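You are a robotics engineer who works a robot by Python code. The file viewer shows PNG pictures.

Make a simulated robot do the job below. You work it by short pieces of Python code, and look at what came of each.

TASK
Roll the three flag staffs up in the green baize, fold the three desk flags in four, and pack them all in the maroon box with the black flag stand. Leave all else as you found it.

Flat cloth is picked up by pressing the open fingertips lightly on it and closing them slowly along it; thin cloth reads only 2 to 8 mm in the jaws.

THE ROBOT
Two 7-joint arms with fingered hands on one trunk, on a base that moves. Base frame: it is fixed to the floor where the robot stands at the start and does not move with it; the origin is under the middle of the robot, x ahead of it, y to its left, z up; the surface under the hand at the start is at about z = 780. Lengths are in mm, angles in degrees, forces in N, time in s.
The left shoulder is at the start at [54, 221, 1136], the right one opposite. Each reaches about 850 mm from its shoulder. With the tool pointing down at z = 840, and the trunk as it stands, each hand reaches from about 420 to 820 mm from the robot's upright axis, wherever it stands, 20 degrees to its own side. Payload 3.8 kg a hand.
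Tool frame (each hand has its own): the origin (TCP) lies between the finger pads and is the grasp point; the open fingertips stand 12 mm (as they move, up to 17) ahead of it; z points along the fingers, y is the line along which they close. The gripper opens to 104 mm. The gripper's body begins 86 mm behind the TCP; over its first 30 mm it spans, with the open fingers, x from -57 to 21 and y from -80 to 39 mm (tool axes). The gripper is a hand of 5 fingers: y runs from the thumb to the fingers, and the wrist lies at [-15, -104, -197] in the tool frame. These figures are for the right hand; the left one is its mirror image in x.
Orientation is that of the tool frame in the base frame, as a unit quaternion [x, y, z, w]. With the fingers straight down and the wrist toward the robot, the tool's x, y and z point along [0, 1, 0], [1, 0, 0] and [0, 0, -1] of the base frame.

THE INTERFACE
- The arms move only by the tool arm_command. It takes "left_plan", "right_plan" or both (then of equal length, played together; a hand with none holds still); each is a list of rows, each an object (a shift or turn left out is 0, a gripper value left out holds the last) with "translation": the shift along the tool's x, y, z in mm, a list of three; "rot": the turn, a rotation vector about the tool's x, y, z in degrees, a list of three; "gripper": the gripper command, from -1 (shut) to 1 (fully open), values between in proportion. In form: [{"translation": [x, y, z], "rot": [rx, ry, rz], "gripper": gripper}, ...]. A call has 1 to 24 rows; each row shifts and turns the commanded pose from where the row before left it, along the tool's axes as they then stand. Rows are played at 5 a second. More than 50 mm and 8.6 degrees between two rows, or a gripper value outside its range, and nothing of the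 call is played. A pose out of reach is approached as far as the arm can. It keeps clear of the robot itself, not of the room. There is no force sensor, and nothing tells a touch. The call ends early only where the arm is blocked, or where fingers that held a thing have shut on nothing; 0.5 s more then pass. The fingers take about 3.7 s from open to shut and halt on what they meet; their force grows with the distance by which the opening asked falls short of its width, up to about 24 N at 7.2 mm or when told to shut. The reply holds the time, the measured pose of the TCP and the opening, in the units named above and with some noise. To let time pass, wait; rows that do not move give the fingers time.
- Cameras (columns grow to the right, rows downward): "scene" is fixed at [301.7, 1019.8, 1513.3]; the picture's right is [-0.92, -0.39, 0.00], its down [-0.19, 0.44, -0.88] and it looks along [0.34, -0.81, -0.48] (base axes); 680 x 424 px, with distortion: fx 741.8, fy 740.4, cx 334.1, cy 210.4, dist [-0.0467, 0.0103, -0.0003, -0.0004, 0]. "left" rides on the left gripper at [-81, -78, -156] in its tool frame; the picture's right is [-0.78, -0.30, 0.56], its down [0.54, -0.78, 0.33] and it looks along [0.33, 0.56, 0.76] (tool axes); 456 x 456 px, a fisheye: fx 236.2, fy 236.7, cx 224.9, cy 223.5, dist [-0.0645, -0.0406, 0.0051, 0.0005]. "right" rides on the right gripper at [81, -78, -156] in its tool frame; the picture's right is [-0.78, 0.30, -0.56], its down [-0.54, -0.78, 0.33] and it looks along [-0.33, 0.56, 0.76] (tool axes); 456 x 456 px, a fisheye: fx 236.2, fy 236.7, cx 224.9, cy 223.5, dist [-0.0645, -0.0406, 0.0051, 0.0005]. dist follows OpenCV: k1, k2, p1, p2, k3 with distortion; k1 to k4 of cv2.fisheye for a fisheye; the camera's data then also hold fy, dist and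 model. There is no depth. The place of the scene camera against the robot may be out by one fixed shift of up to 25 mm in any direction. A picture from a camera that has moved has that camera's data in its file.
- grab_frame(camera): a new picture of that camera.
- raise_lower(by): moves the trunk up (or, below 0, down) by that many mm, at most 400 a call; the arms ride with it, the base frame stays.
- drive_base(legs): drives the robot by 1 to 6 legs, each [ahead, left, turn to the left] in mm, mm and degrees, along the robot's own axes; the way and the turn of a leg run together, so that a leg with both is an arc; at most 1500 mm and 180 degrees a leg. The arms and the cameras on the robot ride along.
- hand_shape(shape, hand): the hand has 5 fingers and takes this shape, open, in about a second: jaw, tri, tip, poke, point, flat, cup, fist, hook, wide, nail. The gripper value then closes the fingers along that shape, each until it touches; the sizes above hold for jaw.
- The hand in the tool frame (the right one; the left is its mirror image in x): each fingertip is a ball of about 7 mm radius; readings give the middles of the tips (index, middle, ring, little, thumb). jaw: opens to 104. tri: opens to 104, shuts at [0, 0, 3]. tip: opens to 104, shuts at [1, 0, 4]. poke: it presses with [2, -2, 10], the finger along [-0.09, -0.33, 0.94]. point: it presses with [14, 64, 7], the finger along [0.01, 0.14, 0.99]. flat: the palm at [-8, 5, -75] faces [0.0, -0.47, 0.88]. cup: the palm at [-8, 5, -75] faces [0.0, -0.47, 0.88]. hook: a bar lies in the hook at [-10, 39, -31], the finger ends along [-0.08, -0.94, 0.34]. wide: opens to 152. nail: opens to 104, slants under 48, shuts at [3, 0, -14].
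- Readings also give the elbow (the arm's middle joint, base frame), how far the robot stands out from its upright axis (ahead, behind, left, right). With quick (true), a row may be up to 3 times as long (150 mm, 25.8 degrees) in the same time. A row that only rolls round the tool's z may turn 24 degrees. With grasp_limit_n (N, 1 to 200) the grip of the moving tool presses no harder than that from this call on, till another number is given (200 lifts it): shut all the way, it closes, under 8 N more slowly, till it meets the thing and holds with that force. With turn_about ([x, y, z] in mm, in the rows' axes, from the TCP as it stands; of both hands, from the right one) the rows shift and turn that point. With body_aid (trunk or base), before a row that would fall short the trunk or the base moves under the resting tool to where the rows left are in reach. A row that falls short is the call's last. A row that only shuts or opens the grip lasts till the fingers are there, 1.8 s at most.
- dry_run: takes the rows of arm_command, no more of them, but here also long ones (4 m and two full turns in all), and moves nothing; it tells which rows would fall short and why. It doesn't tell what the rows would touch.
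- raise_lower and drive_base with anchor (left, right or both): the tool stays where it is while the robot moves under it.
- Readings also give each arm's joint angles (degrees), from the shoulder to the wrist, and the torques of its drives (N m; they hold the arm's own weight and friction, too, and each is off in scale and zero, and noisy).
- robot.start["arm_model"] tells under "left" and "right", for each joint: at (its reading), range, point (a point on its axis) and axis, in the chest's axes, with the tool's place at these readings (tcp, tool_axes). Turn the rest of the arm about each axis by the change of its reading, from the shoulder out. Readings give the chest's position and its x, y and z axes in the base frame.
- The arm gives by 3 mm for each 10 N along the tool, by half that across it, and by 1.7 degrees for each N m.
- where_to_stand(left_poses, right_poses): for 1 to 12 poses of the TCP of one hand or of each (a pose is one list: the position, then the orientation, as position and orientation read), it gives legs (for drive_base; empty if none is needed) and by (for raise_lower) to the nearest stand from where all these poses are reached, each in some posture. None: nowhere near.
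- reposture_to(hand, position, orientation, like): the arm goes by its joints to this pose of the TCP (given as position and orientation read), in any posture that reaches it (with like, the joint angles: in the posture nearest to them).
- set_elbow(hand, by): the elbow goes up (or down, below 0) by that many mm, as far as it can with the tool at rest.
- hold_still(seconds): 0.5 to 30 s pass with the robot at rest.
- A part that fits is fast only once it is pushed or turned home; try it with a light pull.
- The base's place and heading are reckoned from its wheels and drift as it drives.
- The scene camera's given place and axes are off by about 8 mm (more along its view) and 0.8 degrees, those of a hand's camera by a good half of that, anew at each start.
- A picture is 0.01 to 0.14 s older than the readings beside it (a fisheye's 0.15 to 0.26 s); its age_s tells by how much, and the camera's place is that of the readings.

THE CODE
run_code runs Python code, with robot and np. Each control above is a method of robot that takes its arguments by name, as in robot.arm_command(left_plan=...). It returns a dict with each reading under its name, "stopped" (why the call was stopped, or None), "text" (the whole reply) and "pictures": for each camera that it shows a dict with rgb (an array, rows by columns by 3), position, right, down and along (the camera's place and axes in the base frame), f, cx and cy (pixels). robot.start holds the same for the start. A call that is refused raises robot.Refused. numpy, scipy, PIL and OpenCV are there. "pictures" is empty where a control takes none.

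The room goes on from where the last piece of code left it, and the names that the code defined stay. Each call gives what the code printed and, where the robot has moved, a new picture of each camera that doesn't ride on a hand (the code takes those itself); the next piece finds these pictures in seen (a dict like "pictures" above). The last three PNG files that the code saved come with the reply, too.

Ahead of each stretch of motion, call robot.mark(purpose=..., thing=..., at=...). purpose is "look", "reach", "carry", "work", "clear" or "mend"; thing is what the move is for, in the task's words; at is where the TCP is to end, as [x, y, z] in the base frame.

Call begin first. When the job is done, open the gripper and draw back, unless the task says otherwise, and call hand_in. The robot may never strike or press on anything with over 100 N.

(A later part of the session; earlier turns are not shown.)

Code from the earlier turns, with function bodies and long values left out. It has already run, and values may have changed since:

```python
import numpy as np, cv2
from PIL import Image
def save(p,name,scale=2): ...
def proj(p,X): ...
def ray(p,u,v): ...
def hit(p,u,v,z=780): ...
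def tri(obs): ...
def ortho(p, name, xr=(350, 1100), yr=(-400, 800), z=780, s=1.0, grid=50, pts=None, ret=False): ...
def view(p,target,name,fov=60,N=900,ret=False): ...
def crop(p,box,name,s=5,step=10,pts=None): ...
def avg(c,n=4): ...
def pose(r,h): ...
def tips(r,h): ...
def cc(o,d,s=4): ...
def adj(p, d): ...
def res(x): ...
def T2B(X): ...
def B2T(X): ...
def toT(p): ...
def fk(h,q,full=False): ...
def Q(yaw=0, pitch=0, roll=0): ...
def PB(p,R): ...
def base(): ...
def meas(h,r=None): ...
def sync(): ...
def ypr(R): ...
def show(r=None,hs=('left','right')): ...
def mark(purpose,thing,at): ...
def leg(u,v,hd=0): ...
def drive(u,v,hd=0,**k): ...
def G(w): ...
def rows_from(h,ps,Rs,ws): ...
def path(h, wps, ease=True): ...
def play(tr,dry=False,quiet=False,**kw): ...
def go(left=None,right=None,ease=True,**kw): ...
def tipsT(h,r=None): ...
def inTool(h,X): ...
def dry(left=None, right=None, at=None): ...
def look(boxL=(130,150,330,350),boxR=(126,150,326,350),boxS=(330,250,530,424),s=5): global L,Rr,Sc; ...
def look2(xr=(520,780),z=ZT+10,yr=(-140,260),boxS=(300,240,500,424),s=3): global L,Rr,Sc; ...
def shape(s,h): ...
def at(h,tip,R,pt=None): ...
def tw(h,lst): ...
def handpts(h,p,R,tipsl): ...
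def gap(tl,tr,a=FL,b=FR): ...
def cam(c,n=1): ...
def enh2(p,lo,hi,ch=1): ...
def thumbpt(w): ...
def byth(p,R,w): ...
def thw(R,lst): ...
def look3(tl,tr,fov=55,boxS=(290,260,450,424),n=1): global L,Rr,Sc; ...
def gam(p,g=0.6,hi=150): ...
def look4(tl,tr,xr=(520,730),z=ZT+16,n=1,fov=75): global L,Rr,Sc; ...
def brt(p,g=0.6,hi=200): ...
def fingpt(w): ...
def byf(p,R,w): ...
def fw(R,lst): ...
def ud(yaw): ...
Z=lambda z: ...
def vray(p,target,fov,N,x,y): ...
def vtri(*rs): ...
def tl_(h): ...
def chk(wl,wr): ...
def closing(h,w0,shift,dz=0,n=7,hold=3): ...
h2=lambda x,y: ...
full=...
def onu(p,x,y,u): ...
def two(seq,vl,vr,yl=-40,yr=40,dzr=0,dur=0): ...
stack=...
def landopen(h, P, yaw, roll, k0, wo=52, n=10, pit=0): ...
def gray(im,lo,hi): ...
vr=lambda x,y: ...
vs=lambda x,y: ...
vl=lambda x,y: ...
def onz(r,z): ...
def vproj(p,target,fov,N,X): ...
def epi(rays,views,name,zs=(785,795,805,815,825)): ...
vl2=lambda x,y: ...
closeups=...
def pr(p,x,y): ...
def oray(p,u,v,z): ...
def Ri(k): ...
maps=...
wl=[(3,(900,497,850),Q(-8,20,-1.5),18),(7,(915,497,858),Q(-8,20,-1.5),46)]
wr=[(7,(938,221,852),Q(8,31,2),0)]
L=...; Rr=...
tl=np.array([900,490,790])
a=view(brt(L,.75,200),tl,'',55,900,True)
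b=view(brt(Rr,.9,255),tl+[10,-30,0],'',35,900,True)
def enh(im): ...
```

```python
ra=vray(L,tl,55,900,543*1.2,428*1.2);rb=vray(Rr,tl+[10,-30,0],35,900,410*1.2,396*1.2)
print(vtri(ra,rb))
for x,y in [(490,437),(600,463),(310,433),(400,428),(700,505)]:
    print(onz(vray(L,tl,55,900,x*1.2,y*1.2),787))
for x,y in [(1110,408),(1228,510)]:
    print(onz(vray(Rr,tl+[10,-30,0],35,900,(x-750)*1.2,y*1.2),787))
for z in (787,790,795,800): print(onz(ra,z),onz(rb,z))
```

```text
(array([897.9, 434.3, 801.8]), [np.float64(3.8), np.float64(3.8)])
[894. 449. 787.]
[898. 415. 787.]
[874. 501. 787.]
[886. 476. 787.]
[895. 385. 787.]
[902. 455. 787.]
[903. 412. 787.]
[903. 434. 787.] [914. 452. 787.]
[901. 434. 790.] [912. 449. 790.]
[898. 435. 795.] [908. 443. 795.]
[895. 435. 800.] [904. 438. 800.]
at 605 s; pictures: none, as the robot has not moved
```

```python
RL=Q(-12,29,-1.5)
t0=np.array([880,436,806.]);t1=np.array([887,434,794.]);t2=np.array([905,432,793.5])
wl=[(4,byth(t0,RL,36),RL,36),(6,byth(t1,RL,36),RL,36),(10,byth(t2,RL,34),RL,34),(17,byth(t2+[1,0,.5],RL,8),RL,8),(20,byth(t2+[1,0,1],RL,2),RL,0)]
print([w[1].round(0) for w in wl])
if chk(wl,None):
    mark('mend','red desk flag (turn the flap out)',wl[-1][1])
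    go(left=wl,ease=False)
    closeups(55)
```

```text
[array([901., 432., 821.]), array([908., 430., 809.]), array([925., 428., 808.]), array([915., 430., 802.]), array([912., 431., 801.])]
min gap 64.0 reach True
t 610.3 stopped None base [2.097e+02 2.449e+02 1.000e-01] chest [ 224.  245. 1145.] bow 8.1
left [912.6 430.3 800.1] [-12.3  28.9  -1.5] err [ 0.5 -0.5 -0.7] w 3.6 q [52, 39, -56, 78, 16, -24, 46] elb [441. 630. 974.]
   tips [[-6.4, 6.7, 4.2], [11.3, 7.8, 2.9], [26.5, 3.7, -0.3], [43.2, 6.2, -11.9], [-1.4, -2.1, -0.3]] tq [15.16, 4.19, 7.2, 3.99, -0.3, 0.64, -0.22]
at 611 s; pictures: scene, l.png
```

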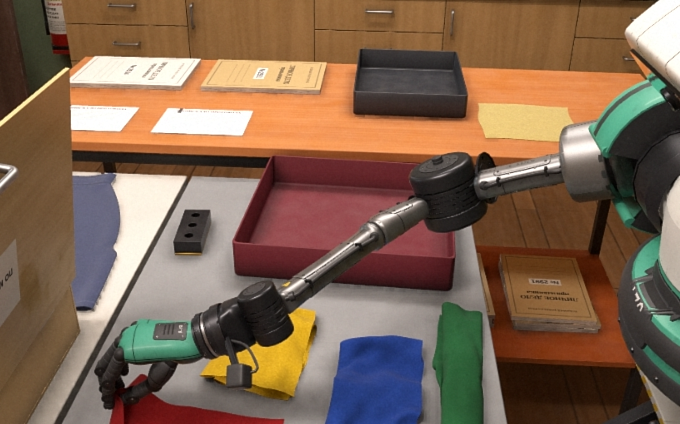

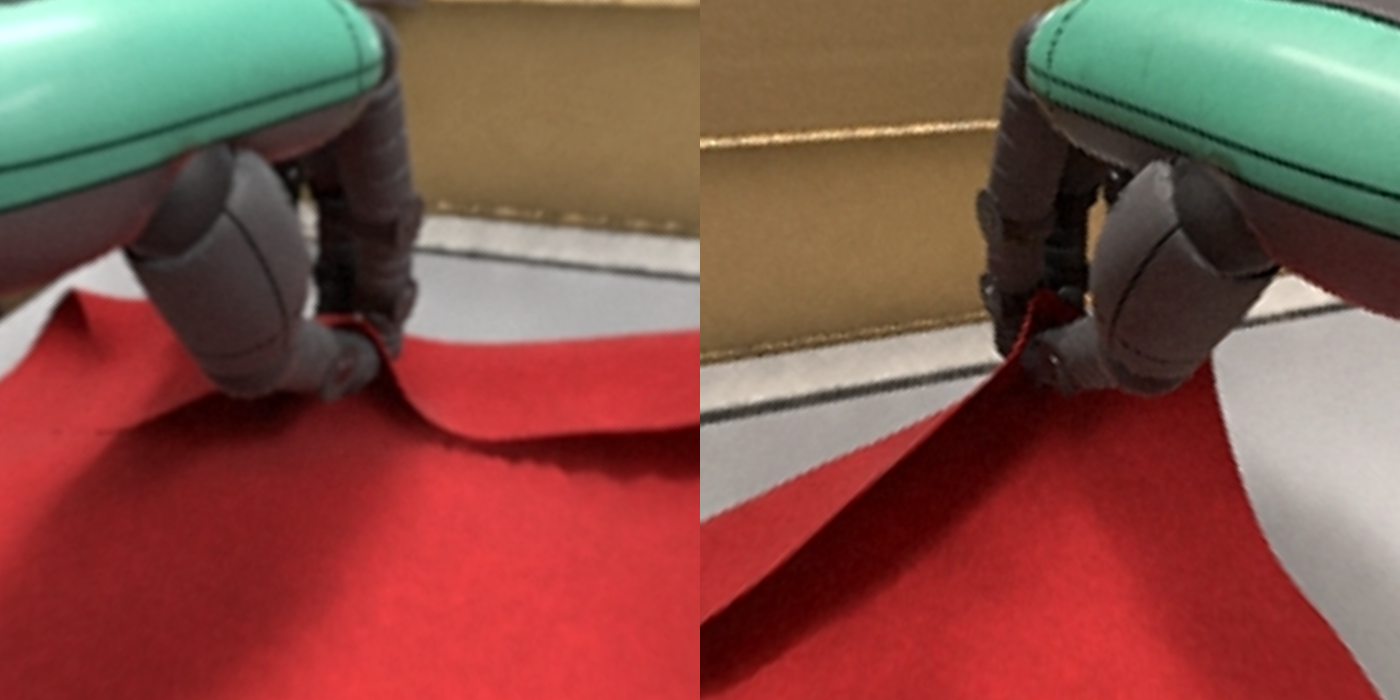

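```python
wl=[(4,(925,431,830),Q(-12,30,-1.5),0),(8,(956,431,833),Q(-12,32,-1.5),0),(11,(972,431,818),Q(-12,33,-1.5),0)]
wr=[(4,(940,221,848),Q(8,31,2),0),(11,(953,221,820),Q(8,32,2),0)]
if chk(wl,wr):
    mark('mend','red desk flag (turn the flap out)',wl[-1][1])
    go(left=wl,right=wr)
    Rr=cam('right',2);L=cam('left',2)
    full(L,'a.png');full(Rr,'b.png');stack(['a.png','b.png'],'f.png',1)
    maps((700,1040),(80,620),785)
```

```text
min gap 60.0 reach True
t 613.3 stopped None base [2.097e+02 2.449e+02 1.000e-01] chest [ 224.  245. 1145.] bow 8.1
left [971.8 431.  817.2] [-12.4  32.7  -1.4] err [-0.2  0.  -0.8] w 3.6 q [61, 31, -59, 61, 22, -15, 40] elb [479. 595. 989.]
   tips [[-5.8, 6.8, 4.9], [11.3, 7.8, 2.9], [27.1, 2.9, 0.2], [43.7, 4.5, -11.7], [-1.4, -2.1, -0.3]] tq [16.06, 2.53, 6.94, 4.34, -0.28, 0.73, -0.15]
right [952.7 222.1 821.4] [ 8.1 31.8  1.8] err [-0.3  1.1  1.4] w 0.9 q [71, 17, -81, 62, -3, -36, 82] elb [ 521.  -35. 1011.]
   tips [[6.4, 9.4, 4.2], [-11.5, 7.0, 3.8], [-26.6, 2.4, 0.1], [-42.3, 5.6, -11.9], [0.0, -2.2, 1.4]] tq [16.67, -0.16, 6.74, 2.05, -0.65, 0.19, -0.04]
at 614 s; pictures: scene, f.png, s.png
```

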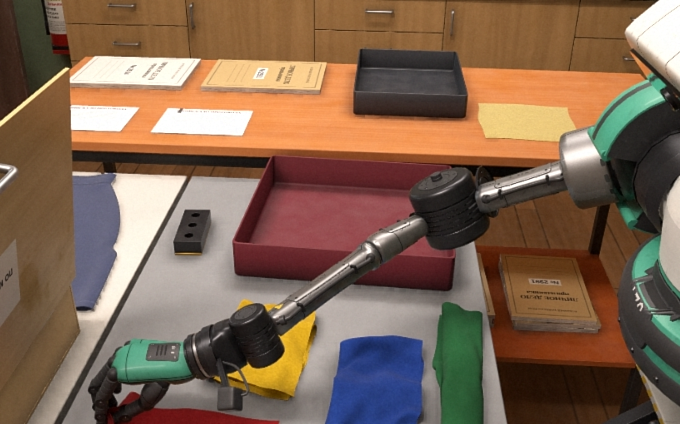

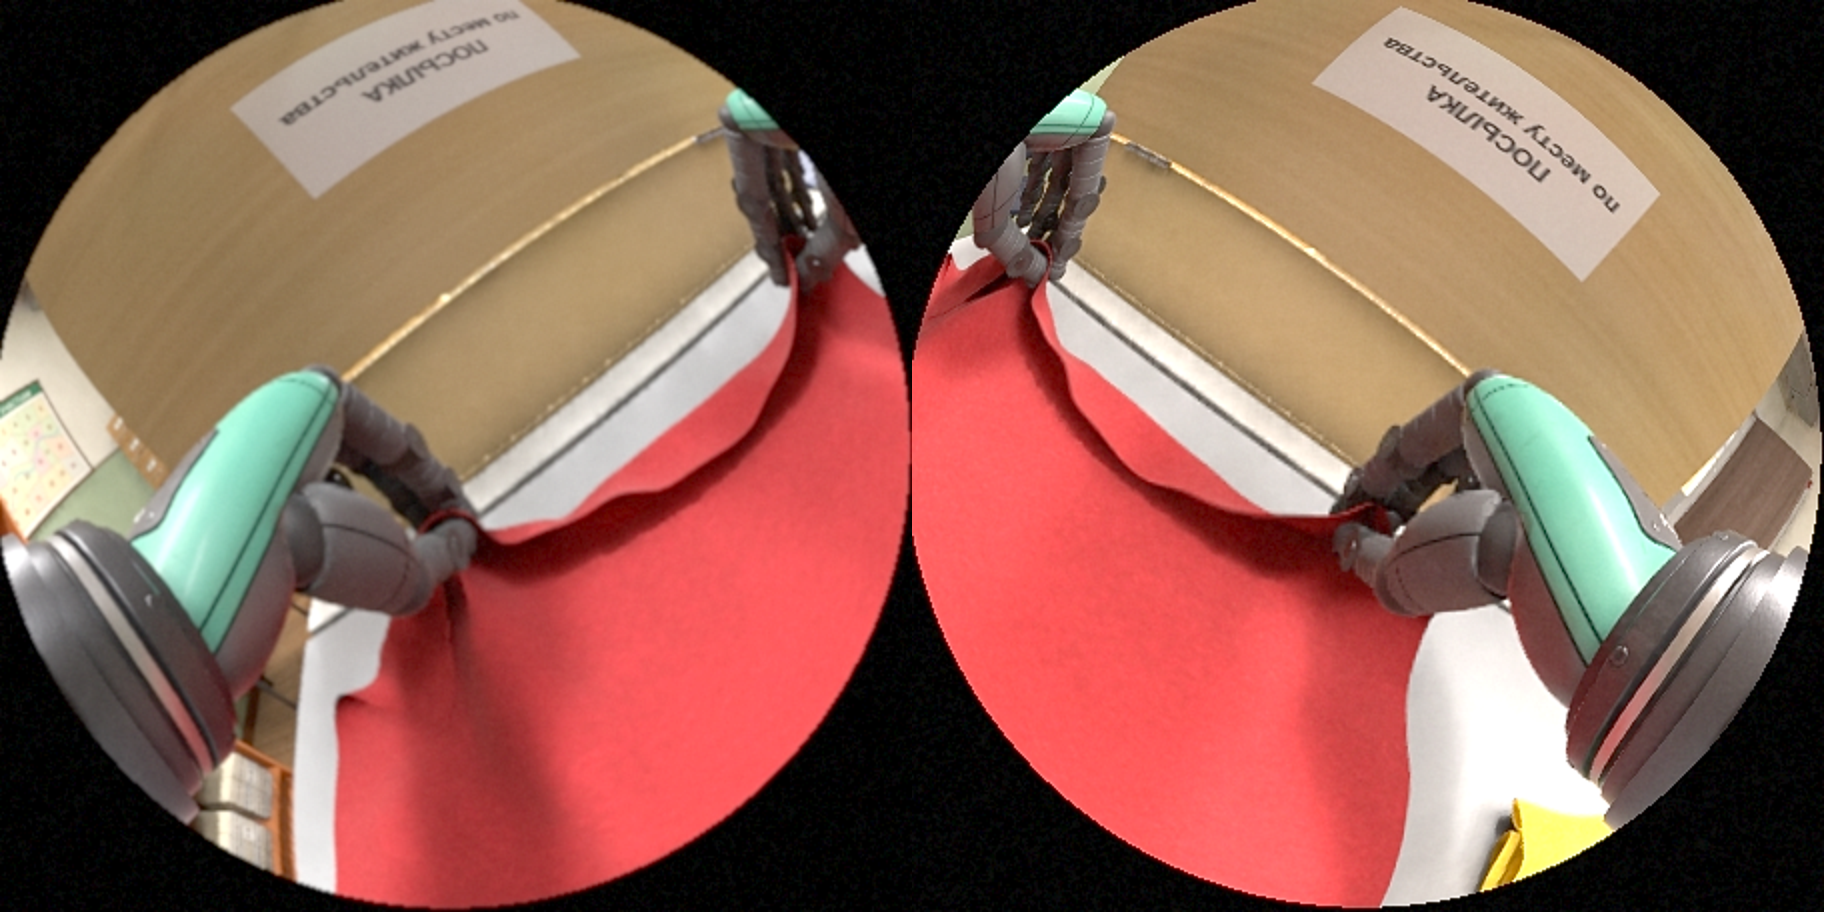

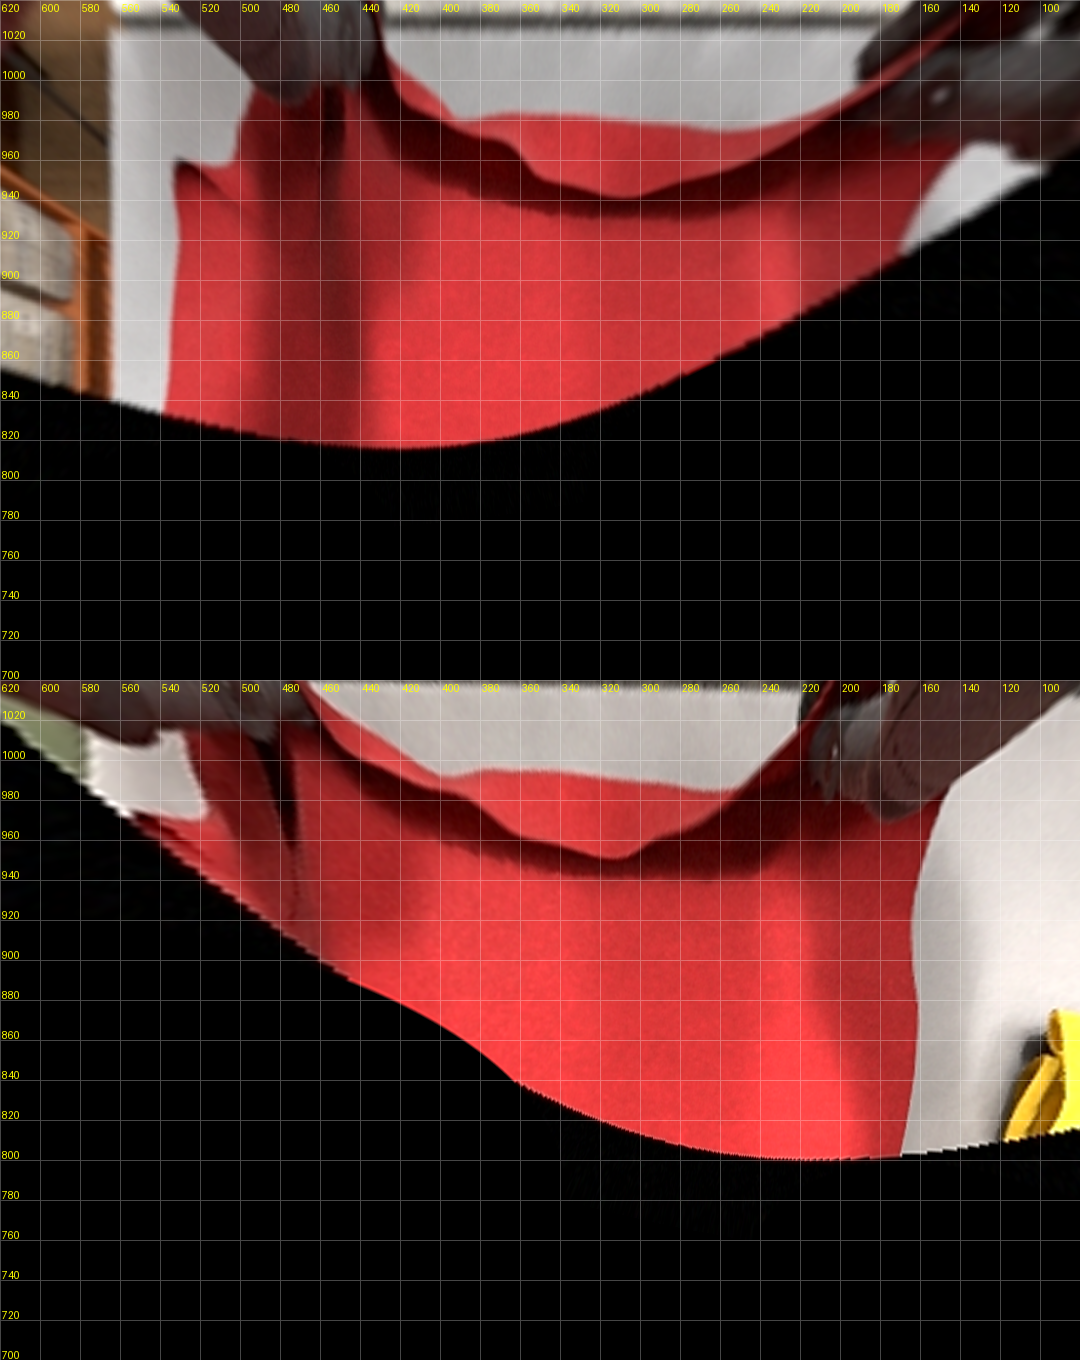

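```python
wl=[(6,(984,431,830),Q(-12,33,-1.5),42),(9,(965,440,856),Q(-10,27,-1.5),50),(17,(868,497,850),Q(-3,4,-1),54)]
wr=[(6,(965,221,832),Q(8,32,2),42),(9,(948,221,856),Q(7,27,2),50),(17,(858,222,850),Q(3,4,1),54)]
if chk(wl,wr):
    mark('reach','red desk flag (centre line)',wl[-1][1])
    go(left=wl,right=wr)
    Rr=cam('right',2);L=cam('left',2)
    full(L,'a.png');full(Rr,'b.png');stack(['a.png','b.png'],'f.png',1)
    maps((700,1040),(80,620),784)
```

```text
min gap 59.0 reach True
t 617.6 stopped None base [2.097e+02 2.449e+02 1.000e-01] chest [ 224.  245. 1144.] bow 8.2
left [867.9 496.7 849. ] [-3.   3.8 -1.2] err [-0.1 -0.3 -1. ] w 53.0 q [71, 49, -67, 84, 51, -54, 36] elb [ 457.  668. 1051.]
   tips [[-6.6, 33.9, 4.2], [11.0, 34.0, 4.1], [27.7, 35.3, 0.4], [43.4, 37.0, -12.5], [0.4, -34.7, 2.6]] tq [15.53, 2.97, 8.35, 2.23, -0.33, 0.53, -0.22]
right [858.1 223.3 851.7] [3.1 4.  1.2] err [0.1 1.3 1.7] w 52.6 q [82, 22, -82, 79, 40, -64, 62] elb [ 535.  -58. 1060.]
   tips [[6.2, 34.2, 3.8], [-11.1, 34.5, 4.4], [-28.4, 34.0, -0.1], [-42.7, 36.4, -11.7], [-1.5, -34.2, 3.1]] tq [17.1, -0.42, 7.86, 0.78, -0.61, 0.42, -0.11]
at 618 s; pictures: scene, f.png, s.png
```

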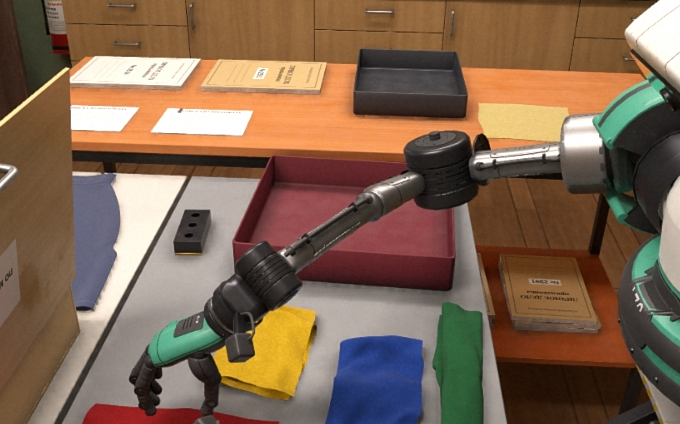

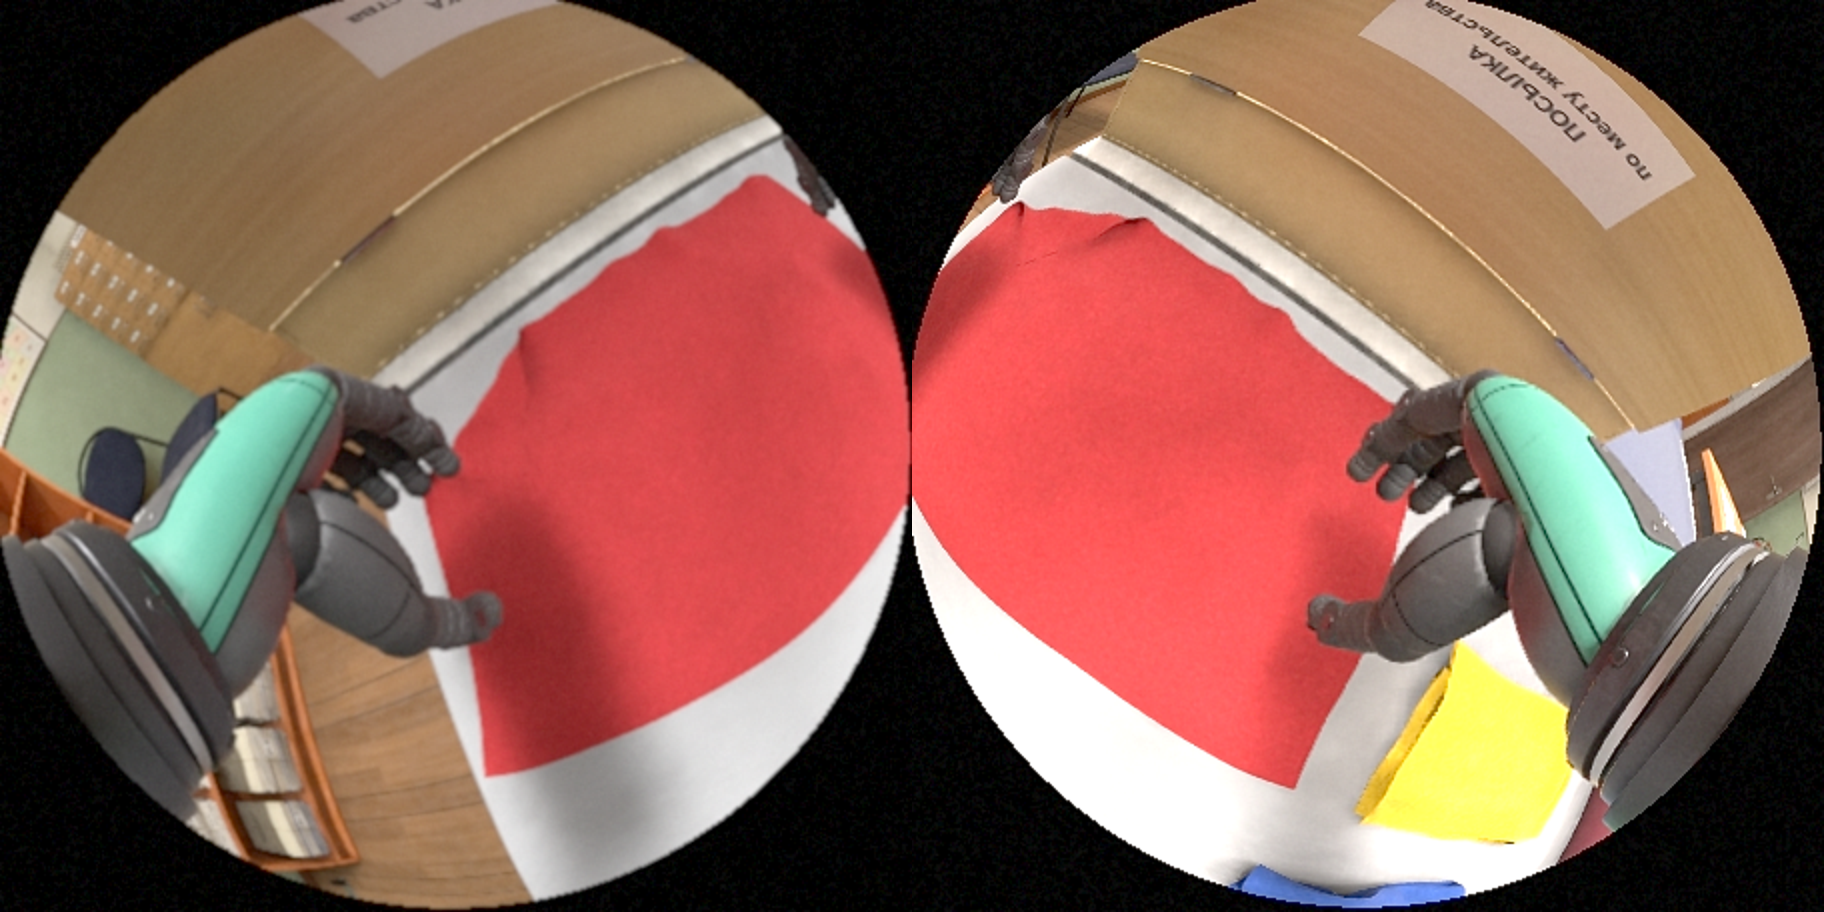

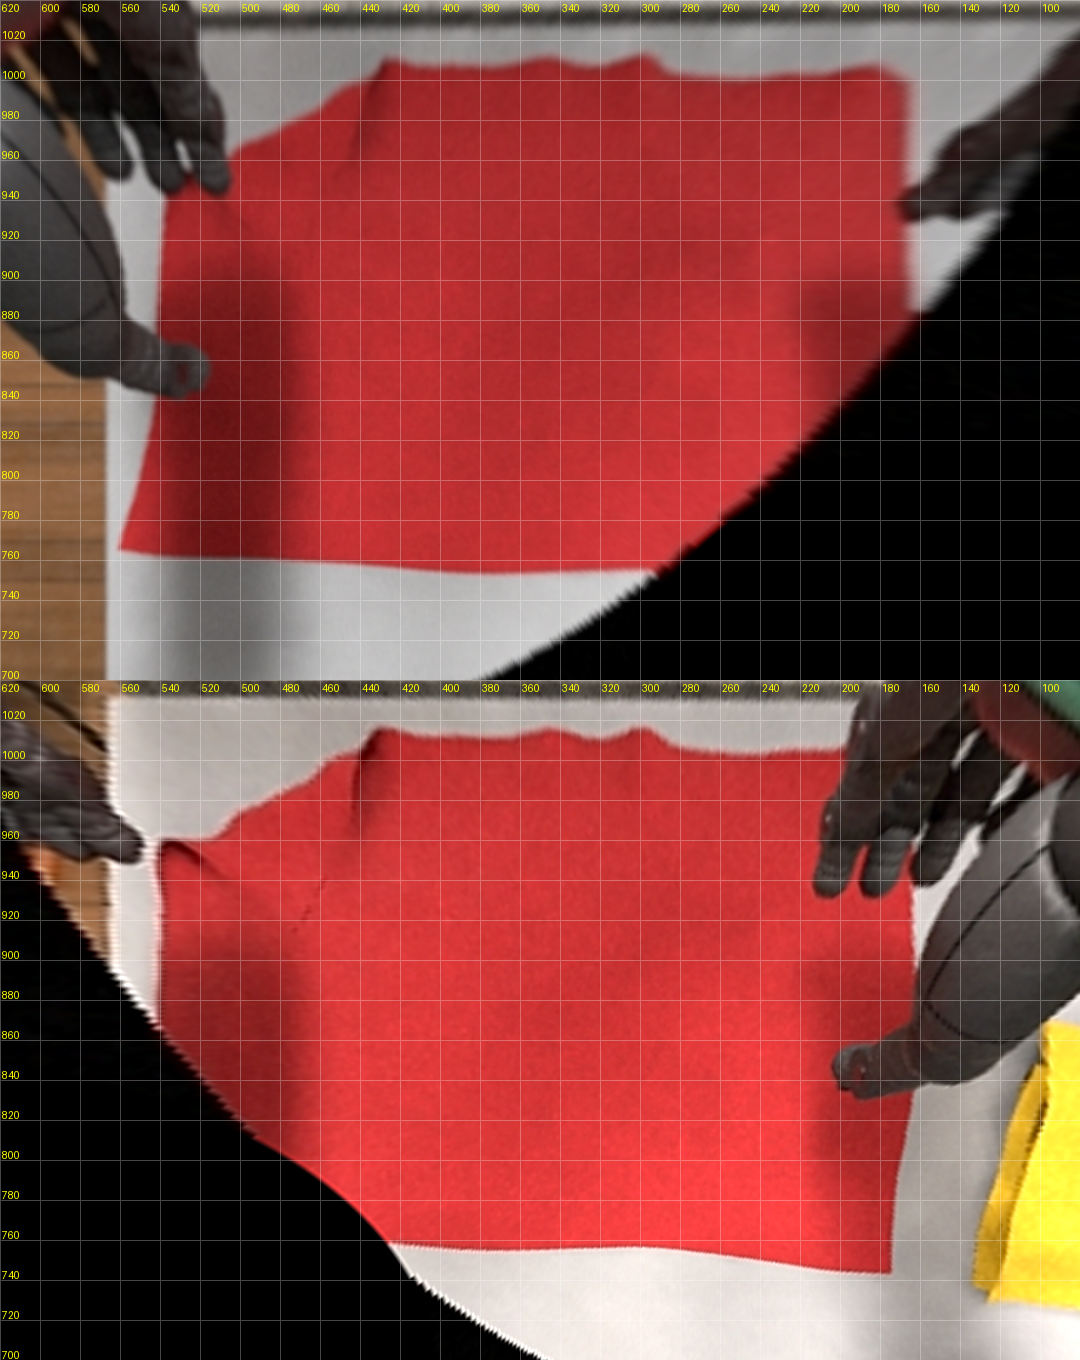

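```python
RL=Q(-2.5,.8,-1);RRr=Q(-1,.7,1)
pl=np.array([888,505,0.]);prr=np.array([874.5,200,0.])
wl=[(5,pl+Z(808),RL,48),(9,pl+Z(792),RL,48)]
wr=[(5,prr+Z(810),RRr,50),(9,prr+Z(794),RRr,50)]
if chk(wl,wr):
    mark('reach','red desk flag (centre line)',wl[-1][1])
    go(left=wl,right=wr)
    closeups(55)
```

```text
min gap 75.0 reach True
t 619.8 stopped None base [2.097e+02 2.449e+02 1.000e-01] chest [ 223.  245. 1145.] bow 8.1
left [887.9 504.9 794.1] [-2.6  1.1 -1.3] err [-0.1 -0.1  2.1] w 47.8 q [69, 41, -68, 69, 53, -49, 29] elb [ 474.  639. 1033.]
   tips [[-6.2, 30.7, 3.9], [10.4, 30.9, 4.2], [28.8, 32.4, 0.3], [42.9, 33.9, -11.2], [0.2, -32.1, 3.2]] tq [13.35, 2.57, 5.58, 1.9, -0.07, 0.06, -0.3]
right [873.9 201.4 798.3] [-1.   0.9  1.2] err [-0.6  1.4  4.3] w 50.1 q [78, 19, -82, 68, 40, -60, 61] elb [ 532.  -43. 1041.]
   tips [[5.4, 32.0, 4.0], [-11.6, 32.4, 3.9], [-27.6, 33.0, -0.1], [-43.1, 34.0, -11.8], [0.6, -32.8, 2.5]] tq [13.87, -0.29, 4.9, 0.57, -0.07, 0.12, -0.18]
at 620 s; pictures: scene, l.png
```

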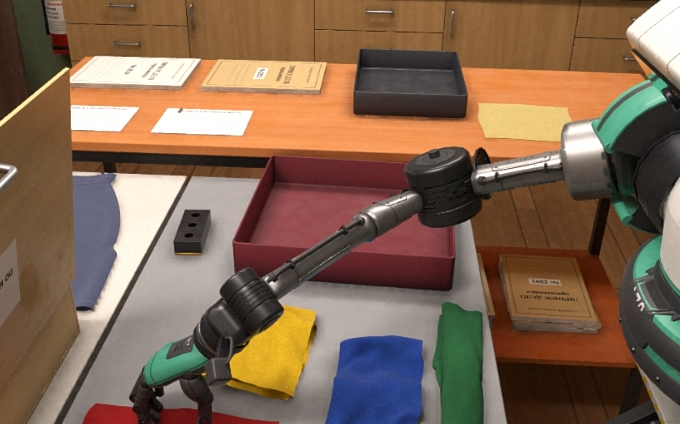

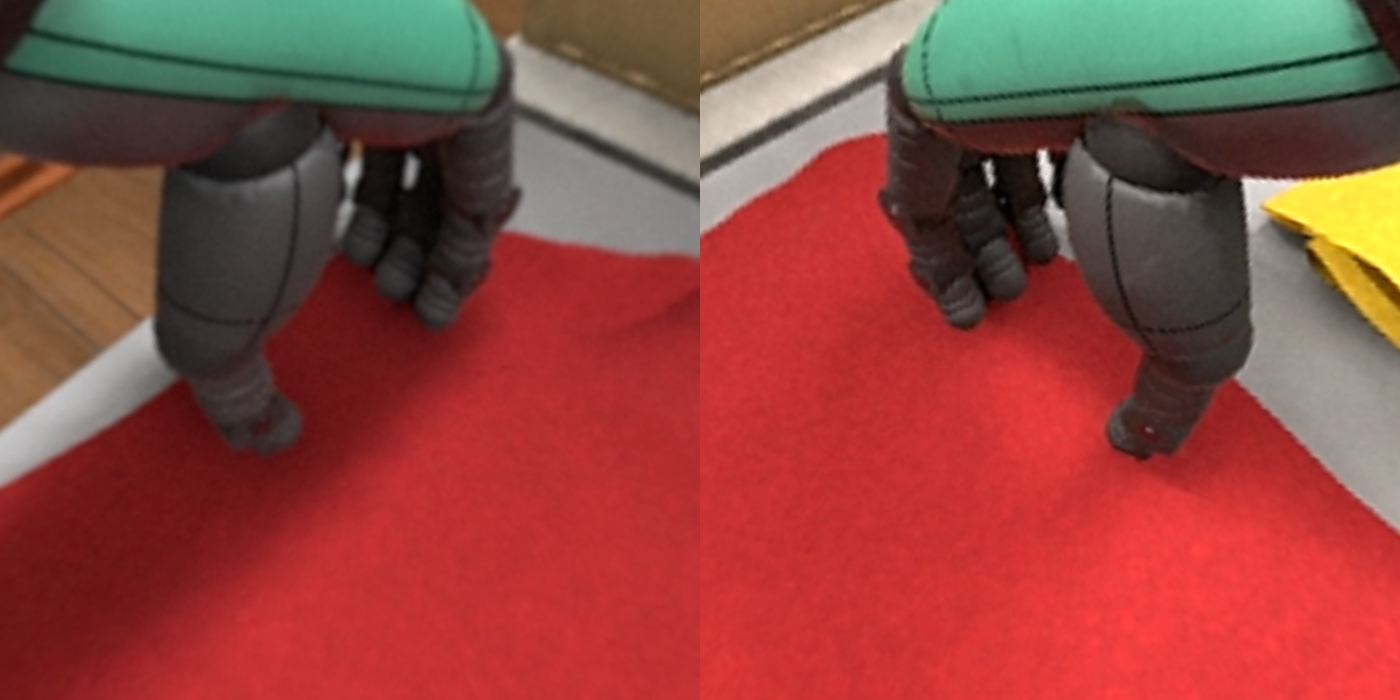

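```python
wl=[(1,pl+Z(791),RL,46),(8,pl+Z(791),RL,22)]
wr=[(1,prr+Z(793),RRr,47),(8,prr+Z(793),RRr,22)]
mark('work','red desk flag (pinch the centre line)',wl[-1][1])
go(left=wl,right=wr,ease=False)
closeups(55)
```

```text
t 623.4 stopped None base [2.097e+02 2.449e+02 1.000e-01] chest [ 223.  245. 1144.] bow 8.1
left [887.8 504.5 792.4] [-2.5  1.2 -1.2] err [-0.2 -0.5  1.4] w 17.2 q [69, 41, -68, 69, 52, -49, 30] elb [ 474.  639. 1032.]
   tips [[-6.2, 10.3, 1.4], [10.6, 15.5, 3.0], [27.4, 13.7, 0.5], [42.8, 15.5, -12.4], [-1.0, -5.9, -0.1]] tq [13.98, 3.15, 6.12, 2.31, -0.16, 0.22, -0.23]
right [875.1 201.4 798.1] [-1.   1.   1.2] err [0.6 1.4 5.1] w 21.8 q [78, 19, -82, 68, 40, -60, 61] elb [ 533.  -42. 1041.]
   tips [[6.1, 17.8, 4.8], [-11.2, 17.9, 4.1], [-27.6, 18.6, 0.3], [-43.2, 19.9, -12.3], [-0.2, -18.1, 2.9]] tq [13.19, -0.29, 4.42, 0.52, 0.18, -0.15, -0.21]
at 624 s; pictures: scene, l.png
```

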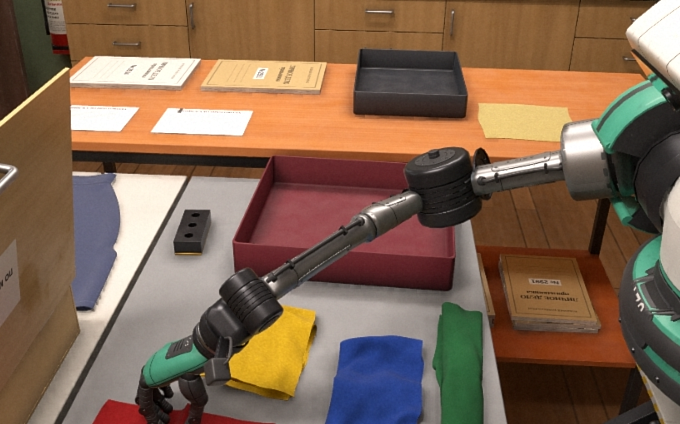

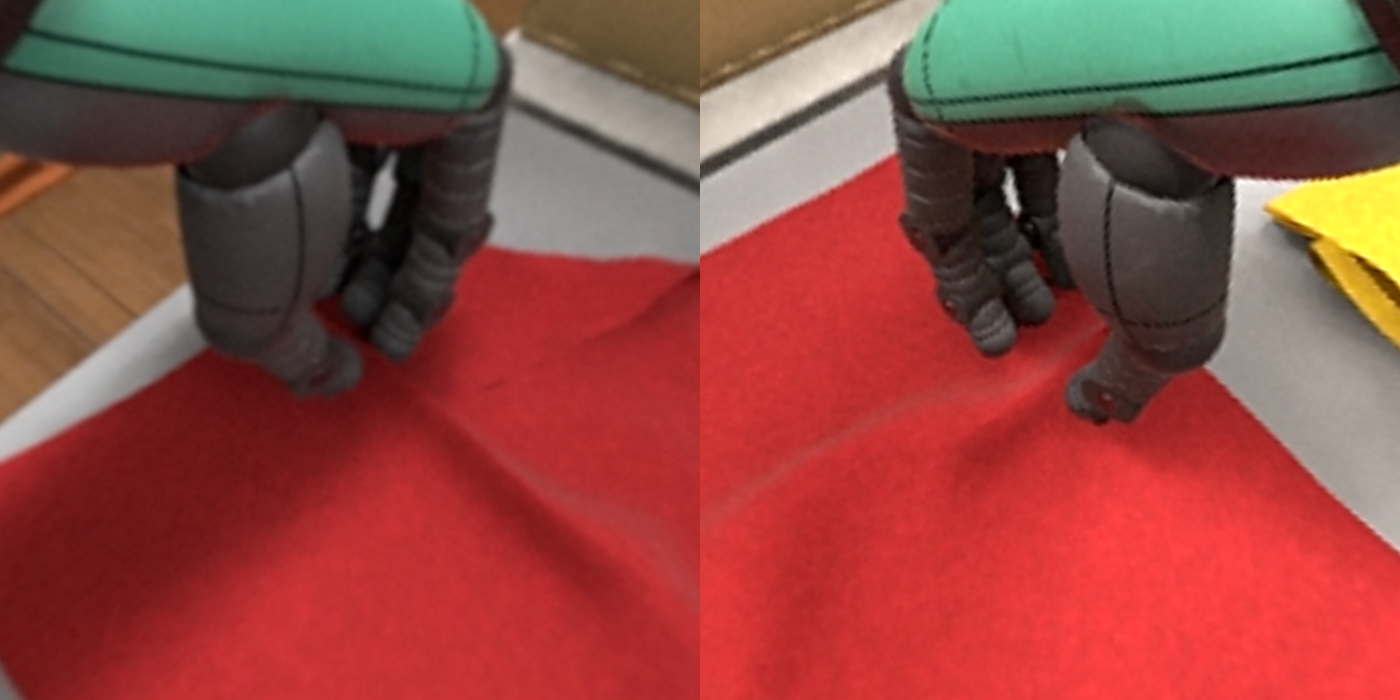

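```python
wl=[(5,pl+Z(791.5),RL,4),(7,pl+Z(792.5),RL,0)]
wr=[(5,prr+Z(793.5),RRr,4),(7,prr+Z(794.5),RRr,0)]
go(left=wl,right=wr,ease=False,grasp_limit_n=17)
wl=[(3,pl+Z(806),RL,0),(8,pl+[-6,0,862],Q(-2.5,4,-1),0)]
wr=[(3,prr+Z(808),RRr,0),(8,prr+[-3,0,863],Q(-1,4,1),0)]
mark('work','red desk flag (first fold)',wl[-1][1])
go(left=wl,right=wr)
Rr=cam('right',2);L=cam('left',2)
full(L,'a.png');full(Rr,'b.png');stack(['a.png','b.png'],'f.png',1)
```

```text
t 626.3 stopped None base [2.097e+02 2.449e+02 1.000e-01] chest [ 223.  245. 1144.] bow 8.1
left [887.7 504.7 793.3] [-2.5  1.1 -1.3] err [-0.3 -0.3  0.8] w 6.8 q [69, 42, -68, 70, 52, -49, 30] elb [ 474.  640. 1032.]
   tips [[-7.3, 10.3, 3.6], [11.6, 7.4, 1.1], [28.0, 5.8, 0.2], [43.5, 7.9, -11.2], [-2.4, -4.1, 0.2]] tq [14.2, 3.4, 6.15, 2.56, -0.24, 0.18, -0.22]
right [873.9 200.9 797.2] [-1.1  0.8  1.2] err [-0.6  0.9  2.7] w 5.2 q [78, 19, -82, 68, 39, -60, 61] elb [ 533.  -42. 1040.]
   tips [[6.6, 9.4, 3.4], [-10.5, 6.9, 2.3], [-27.9, 4.0, -0.5], [-43.2, 6.0, -11.4], [1.3, -2.2, 0.0]] tq [15.54, 0.0, 6.04, 0.98, -0.29, 0.27, -0.13]
t 628.5 stopped None base [2.097e+02 2.449e+02 1.000e-01] chest [ 224.  245. 1144.] bow 8.2
left [882.2 505.2 861.2] [-2.5  4.  -0.9] err [ 0.2  0.2 -0.8] w 4.5 q [73, 47, -67, 80, 52, -54, 33] elb [ 464.  663. 1054.]
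   tips [[-6.5, 10.5, 3.9], [11.6, 7.4, 1.1], [27.3, 4.9, -0.1], [42.7, 6.3, -12.3], [-2.2, -2.2, 0.8]] tq [15.93, 2.68, 8.16, 2.19, -0.26, 0.59, -0.24]
right [871.3 200.9 864.2] [-1.1  3.8  0.9] err [-0.2  0.9  1.2] w 2.6 q [83, 23, -81, 77, 40, -67, 63] elb [ 535.  -62. 1066.]
   tips [[6.8, 9.5, 4.0], [-11.1, 5.9, 2.6], [-28.8, 3.5, 0.2], [-42.2, 5.4, -12.4], [1.1, -2.0, 1.0]] tq [17.18, -0.22, 7.78, 0.74, -0.54, 0.46, -0.12]
at 629 s; pictures: scene, f.png
```

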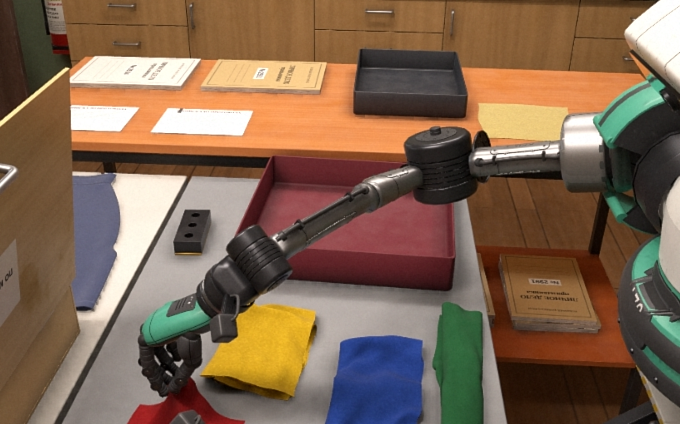

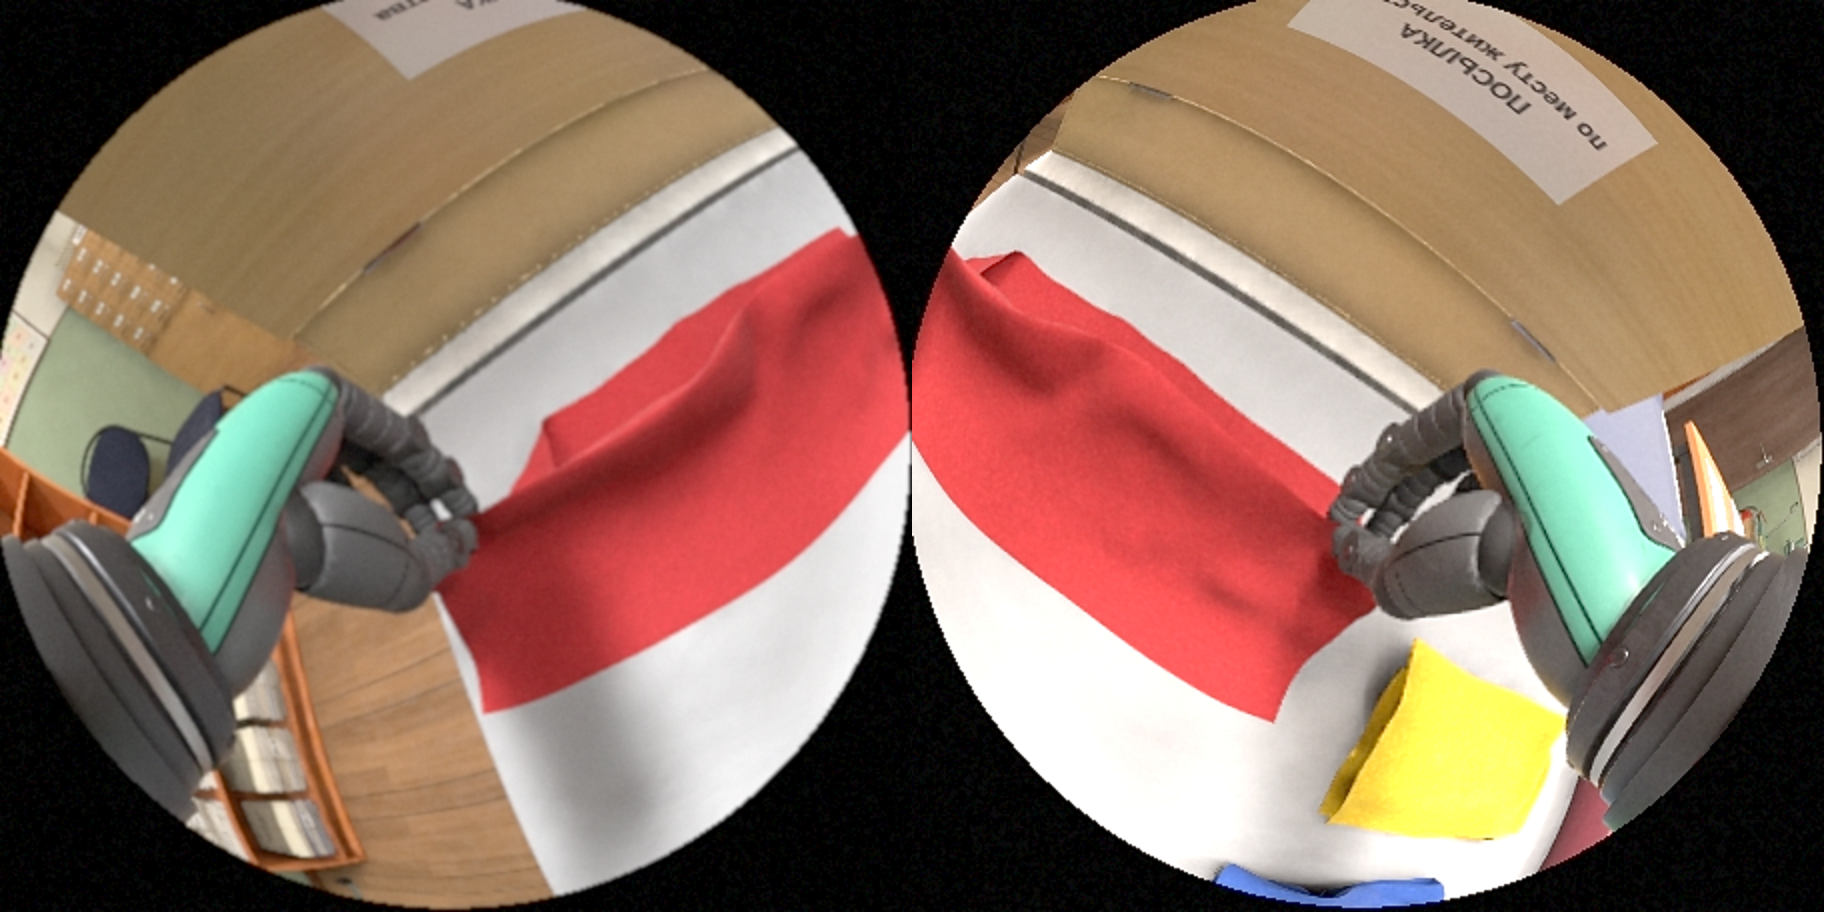

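```python
wl=[(8,(868,499,942),Q(-2.5,8,-1),0)]
wr=[(8,(864,190,944),Q(-1,8,1),0)]
if chk(wl,wr):
    go(left=wl,right=wr)
    Rr=cam('right',1);L=cam('left',1);Sc=cam('scene',2)
    full(L,'a.png');full(Rr,'b.png');stack(['a.png','b.png'],'f.png',1)
    view(Sc,(864,190,870),'sc.png',18,800)
```

```text
min gap 94.0 reach True
t 633.2 stopped None base [2.097e+02 2.449e+02 1.000e-01] chest [ 224.  245. 1144.] bow 8.2
left [868.4 499.3 941.4] [-2.4  7.8 -1.1] err [ 0.4  0.3 -0.6] w 4.4 q [78, 52, -65, 90, 53, -60, 37] elb [ 453.  681. 1080.]
   tips [[-6.5, 10.5, 3.9], [11.6, 7.4, 1.1], [27.3, 4.9, -0.1], [42.7, 6.4, -11.9], [-0.8, -1.7, 1.0]] tq [14.58, 2.17, 8.54, 1.53, -0.41, 0.61, -0.28]
right [863.9 190.5 945.1] [-1.   7.9  0.9] err [-0.1  0.5  1.1] w 2.6 q [88, 28, -78, 87, 42, -73, 63] elb [ 534.  -85. 1095.]
   tips [[7.5, 8.0, 5.1], [-11.1, 5.9, 2.6], [-28.8, 3.5, 0.2], [-42.2, 5.4, -12.4], [1.1, -2.0, 1.0]] tq [17.19, -0.01, 8.29, 0.41, -0.61, 0.52, -0.12]
at 634 s; pictures: scene, f.png, sc.png
```

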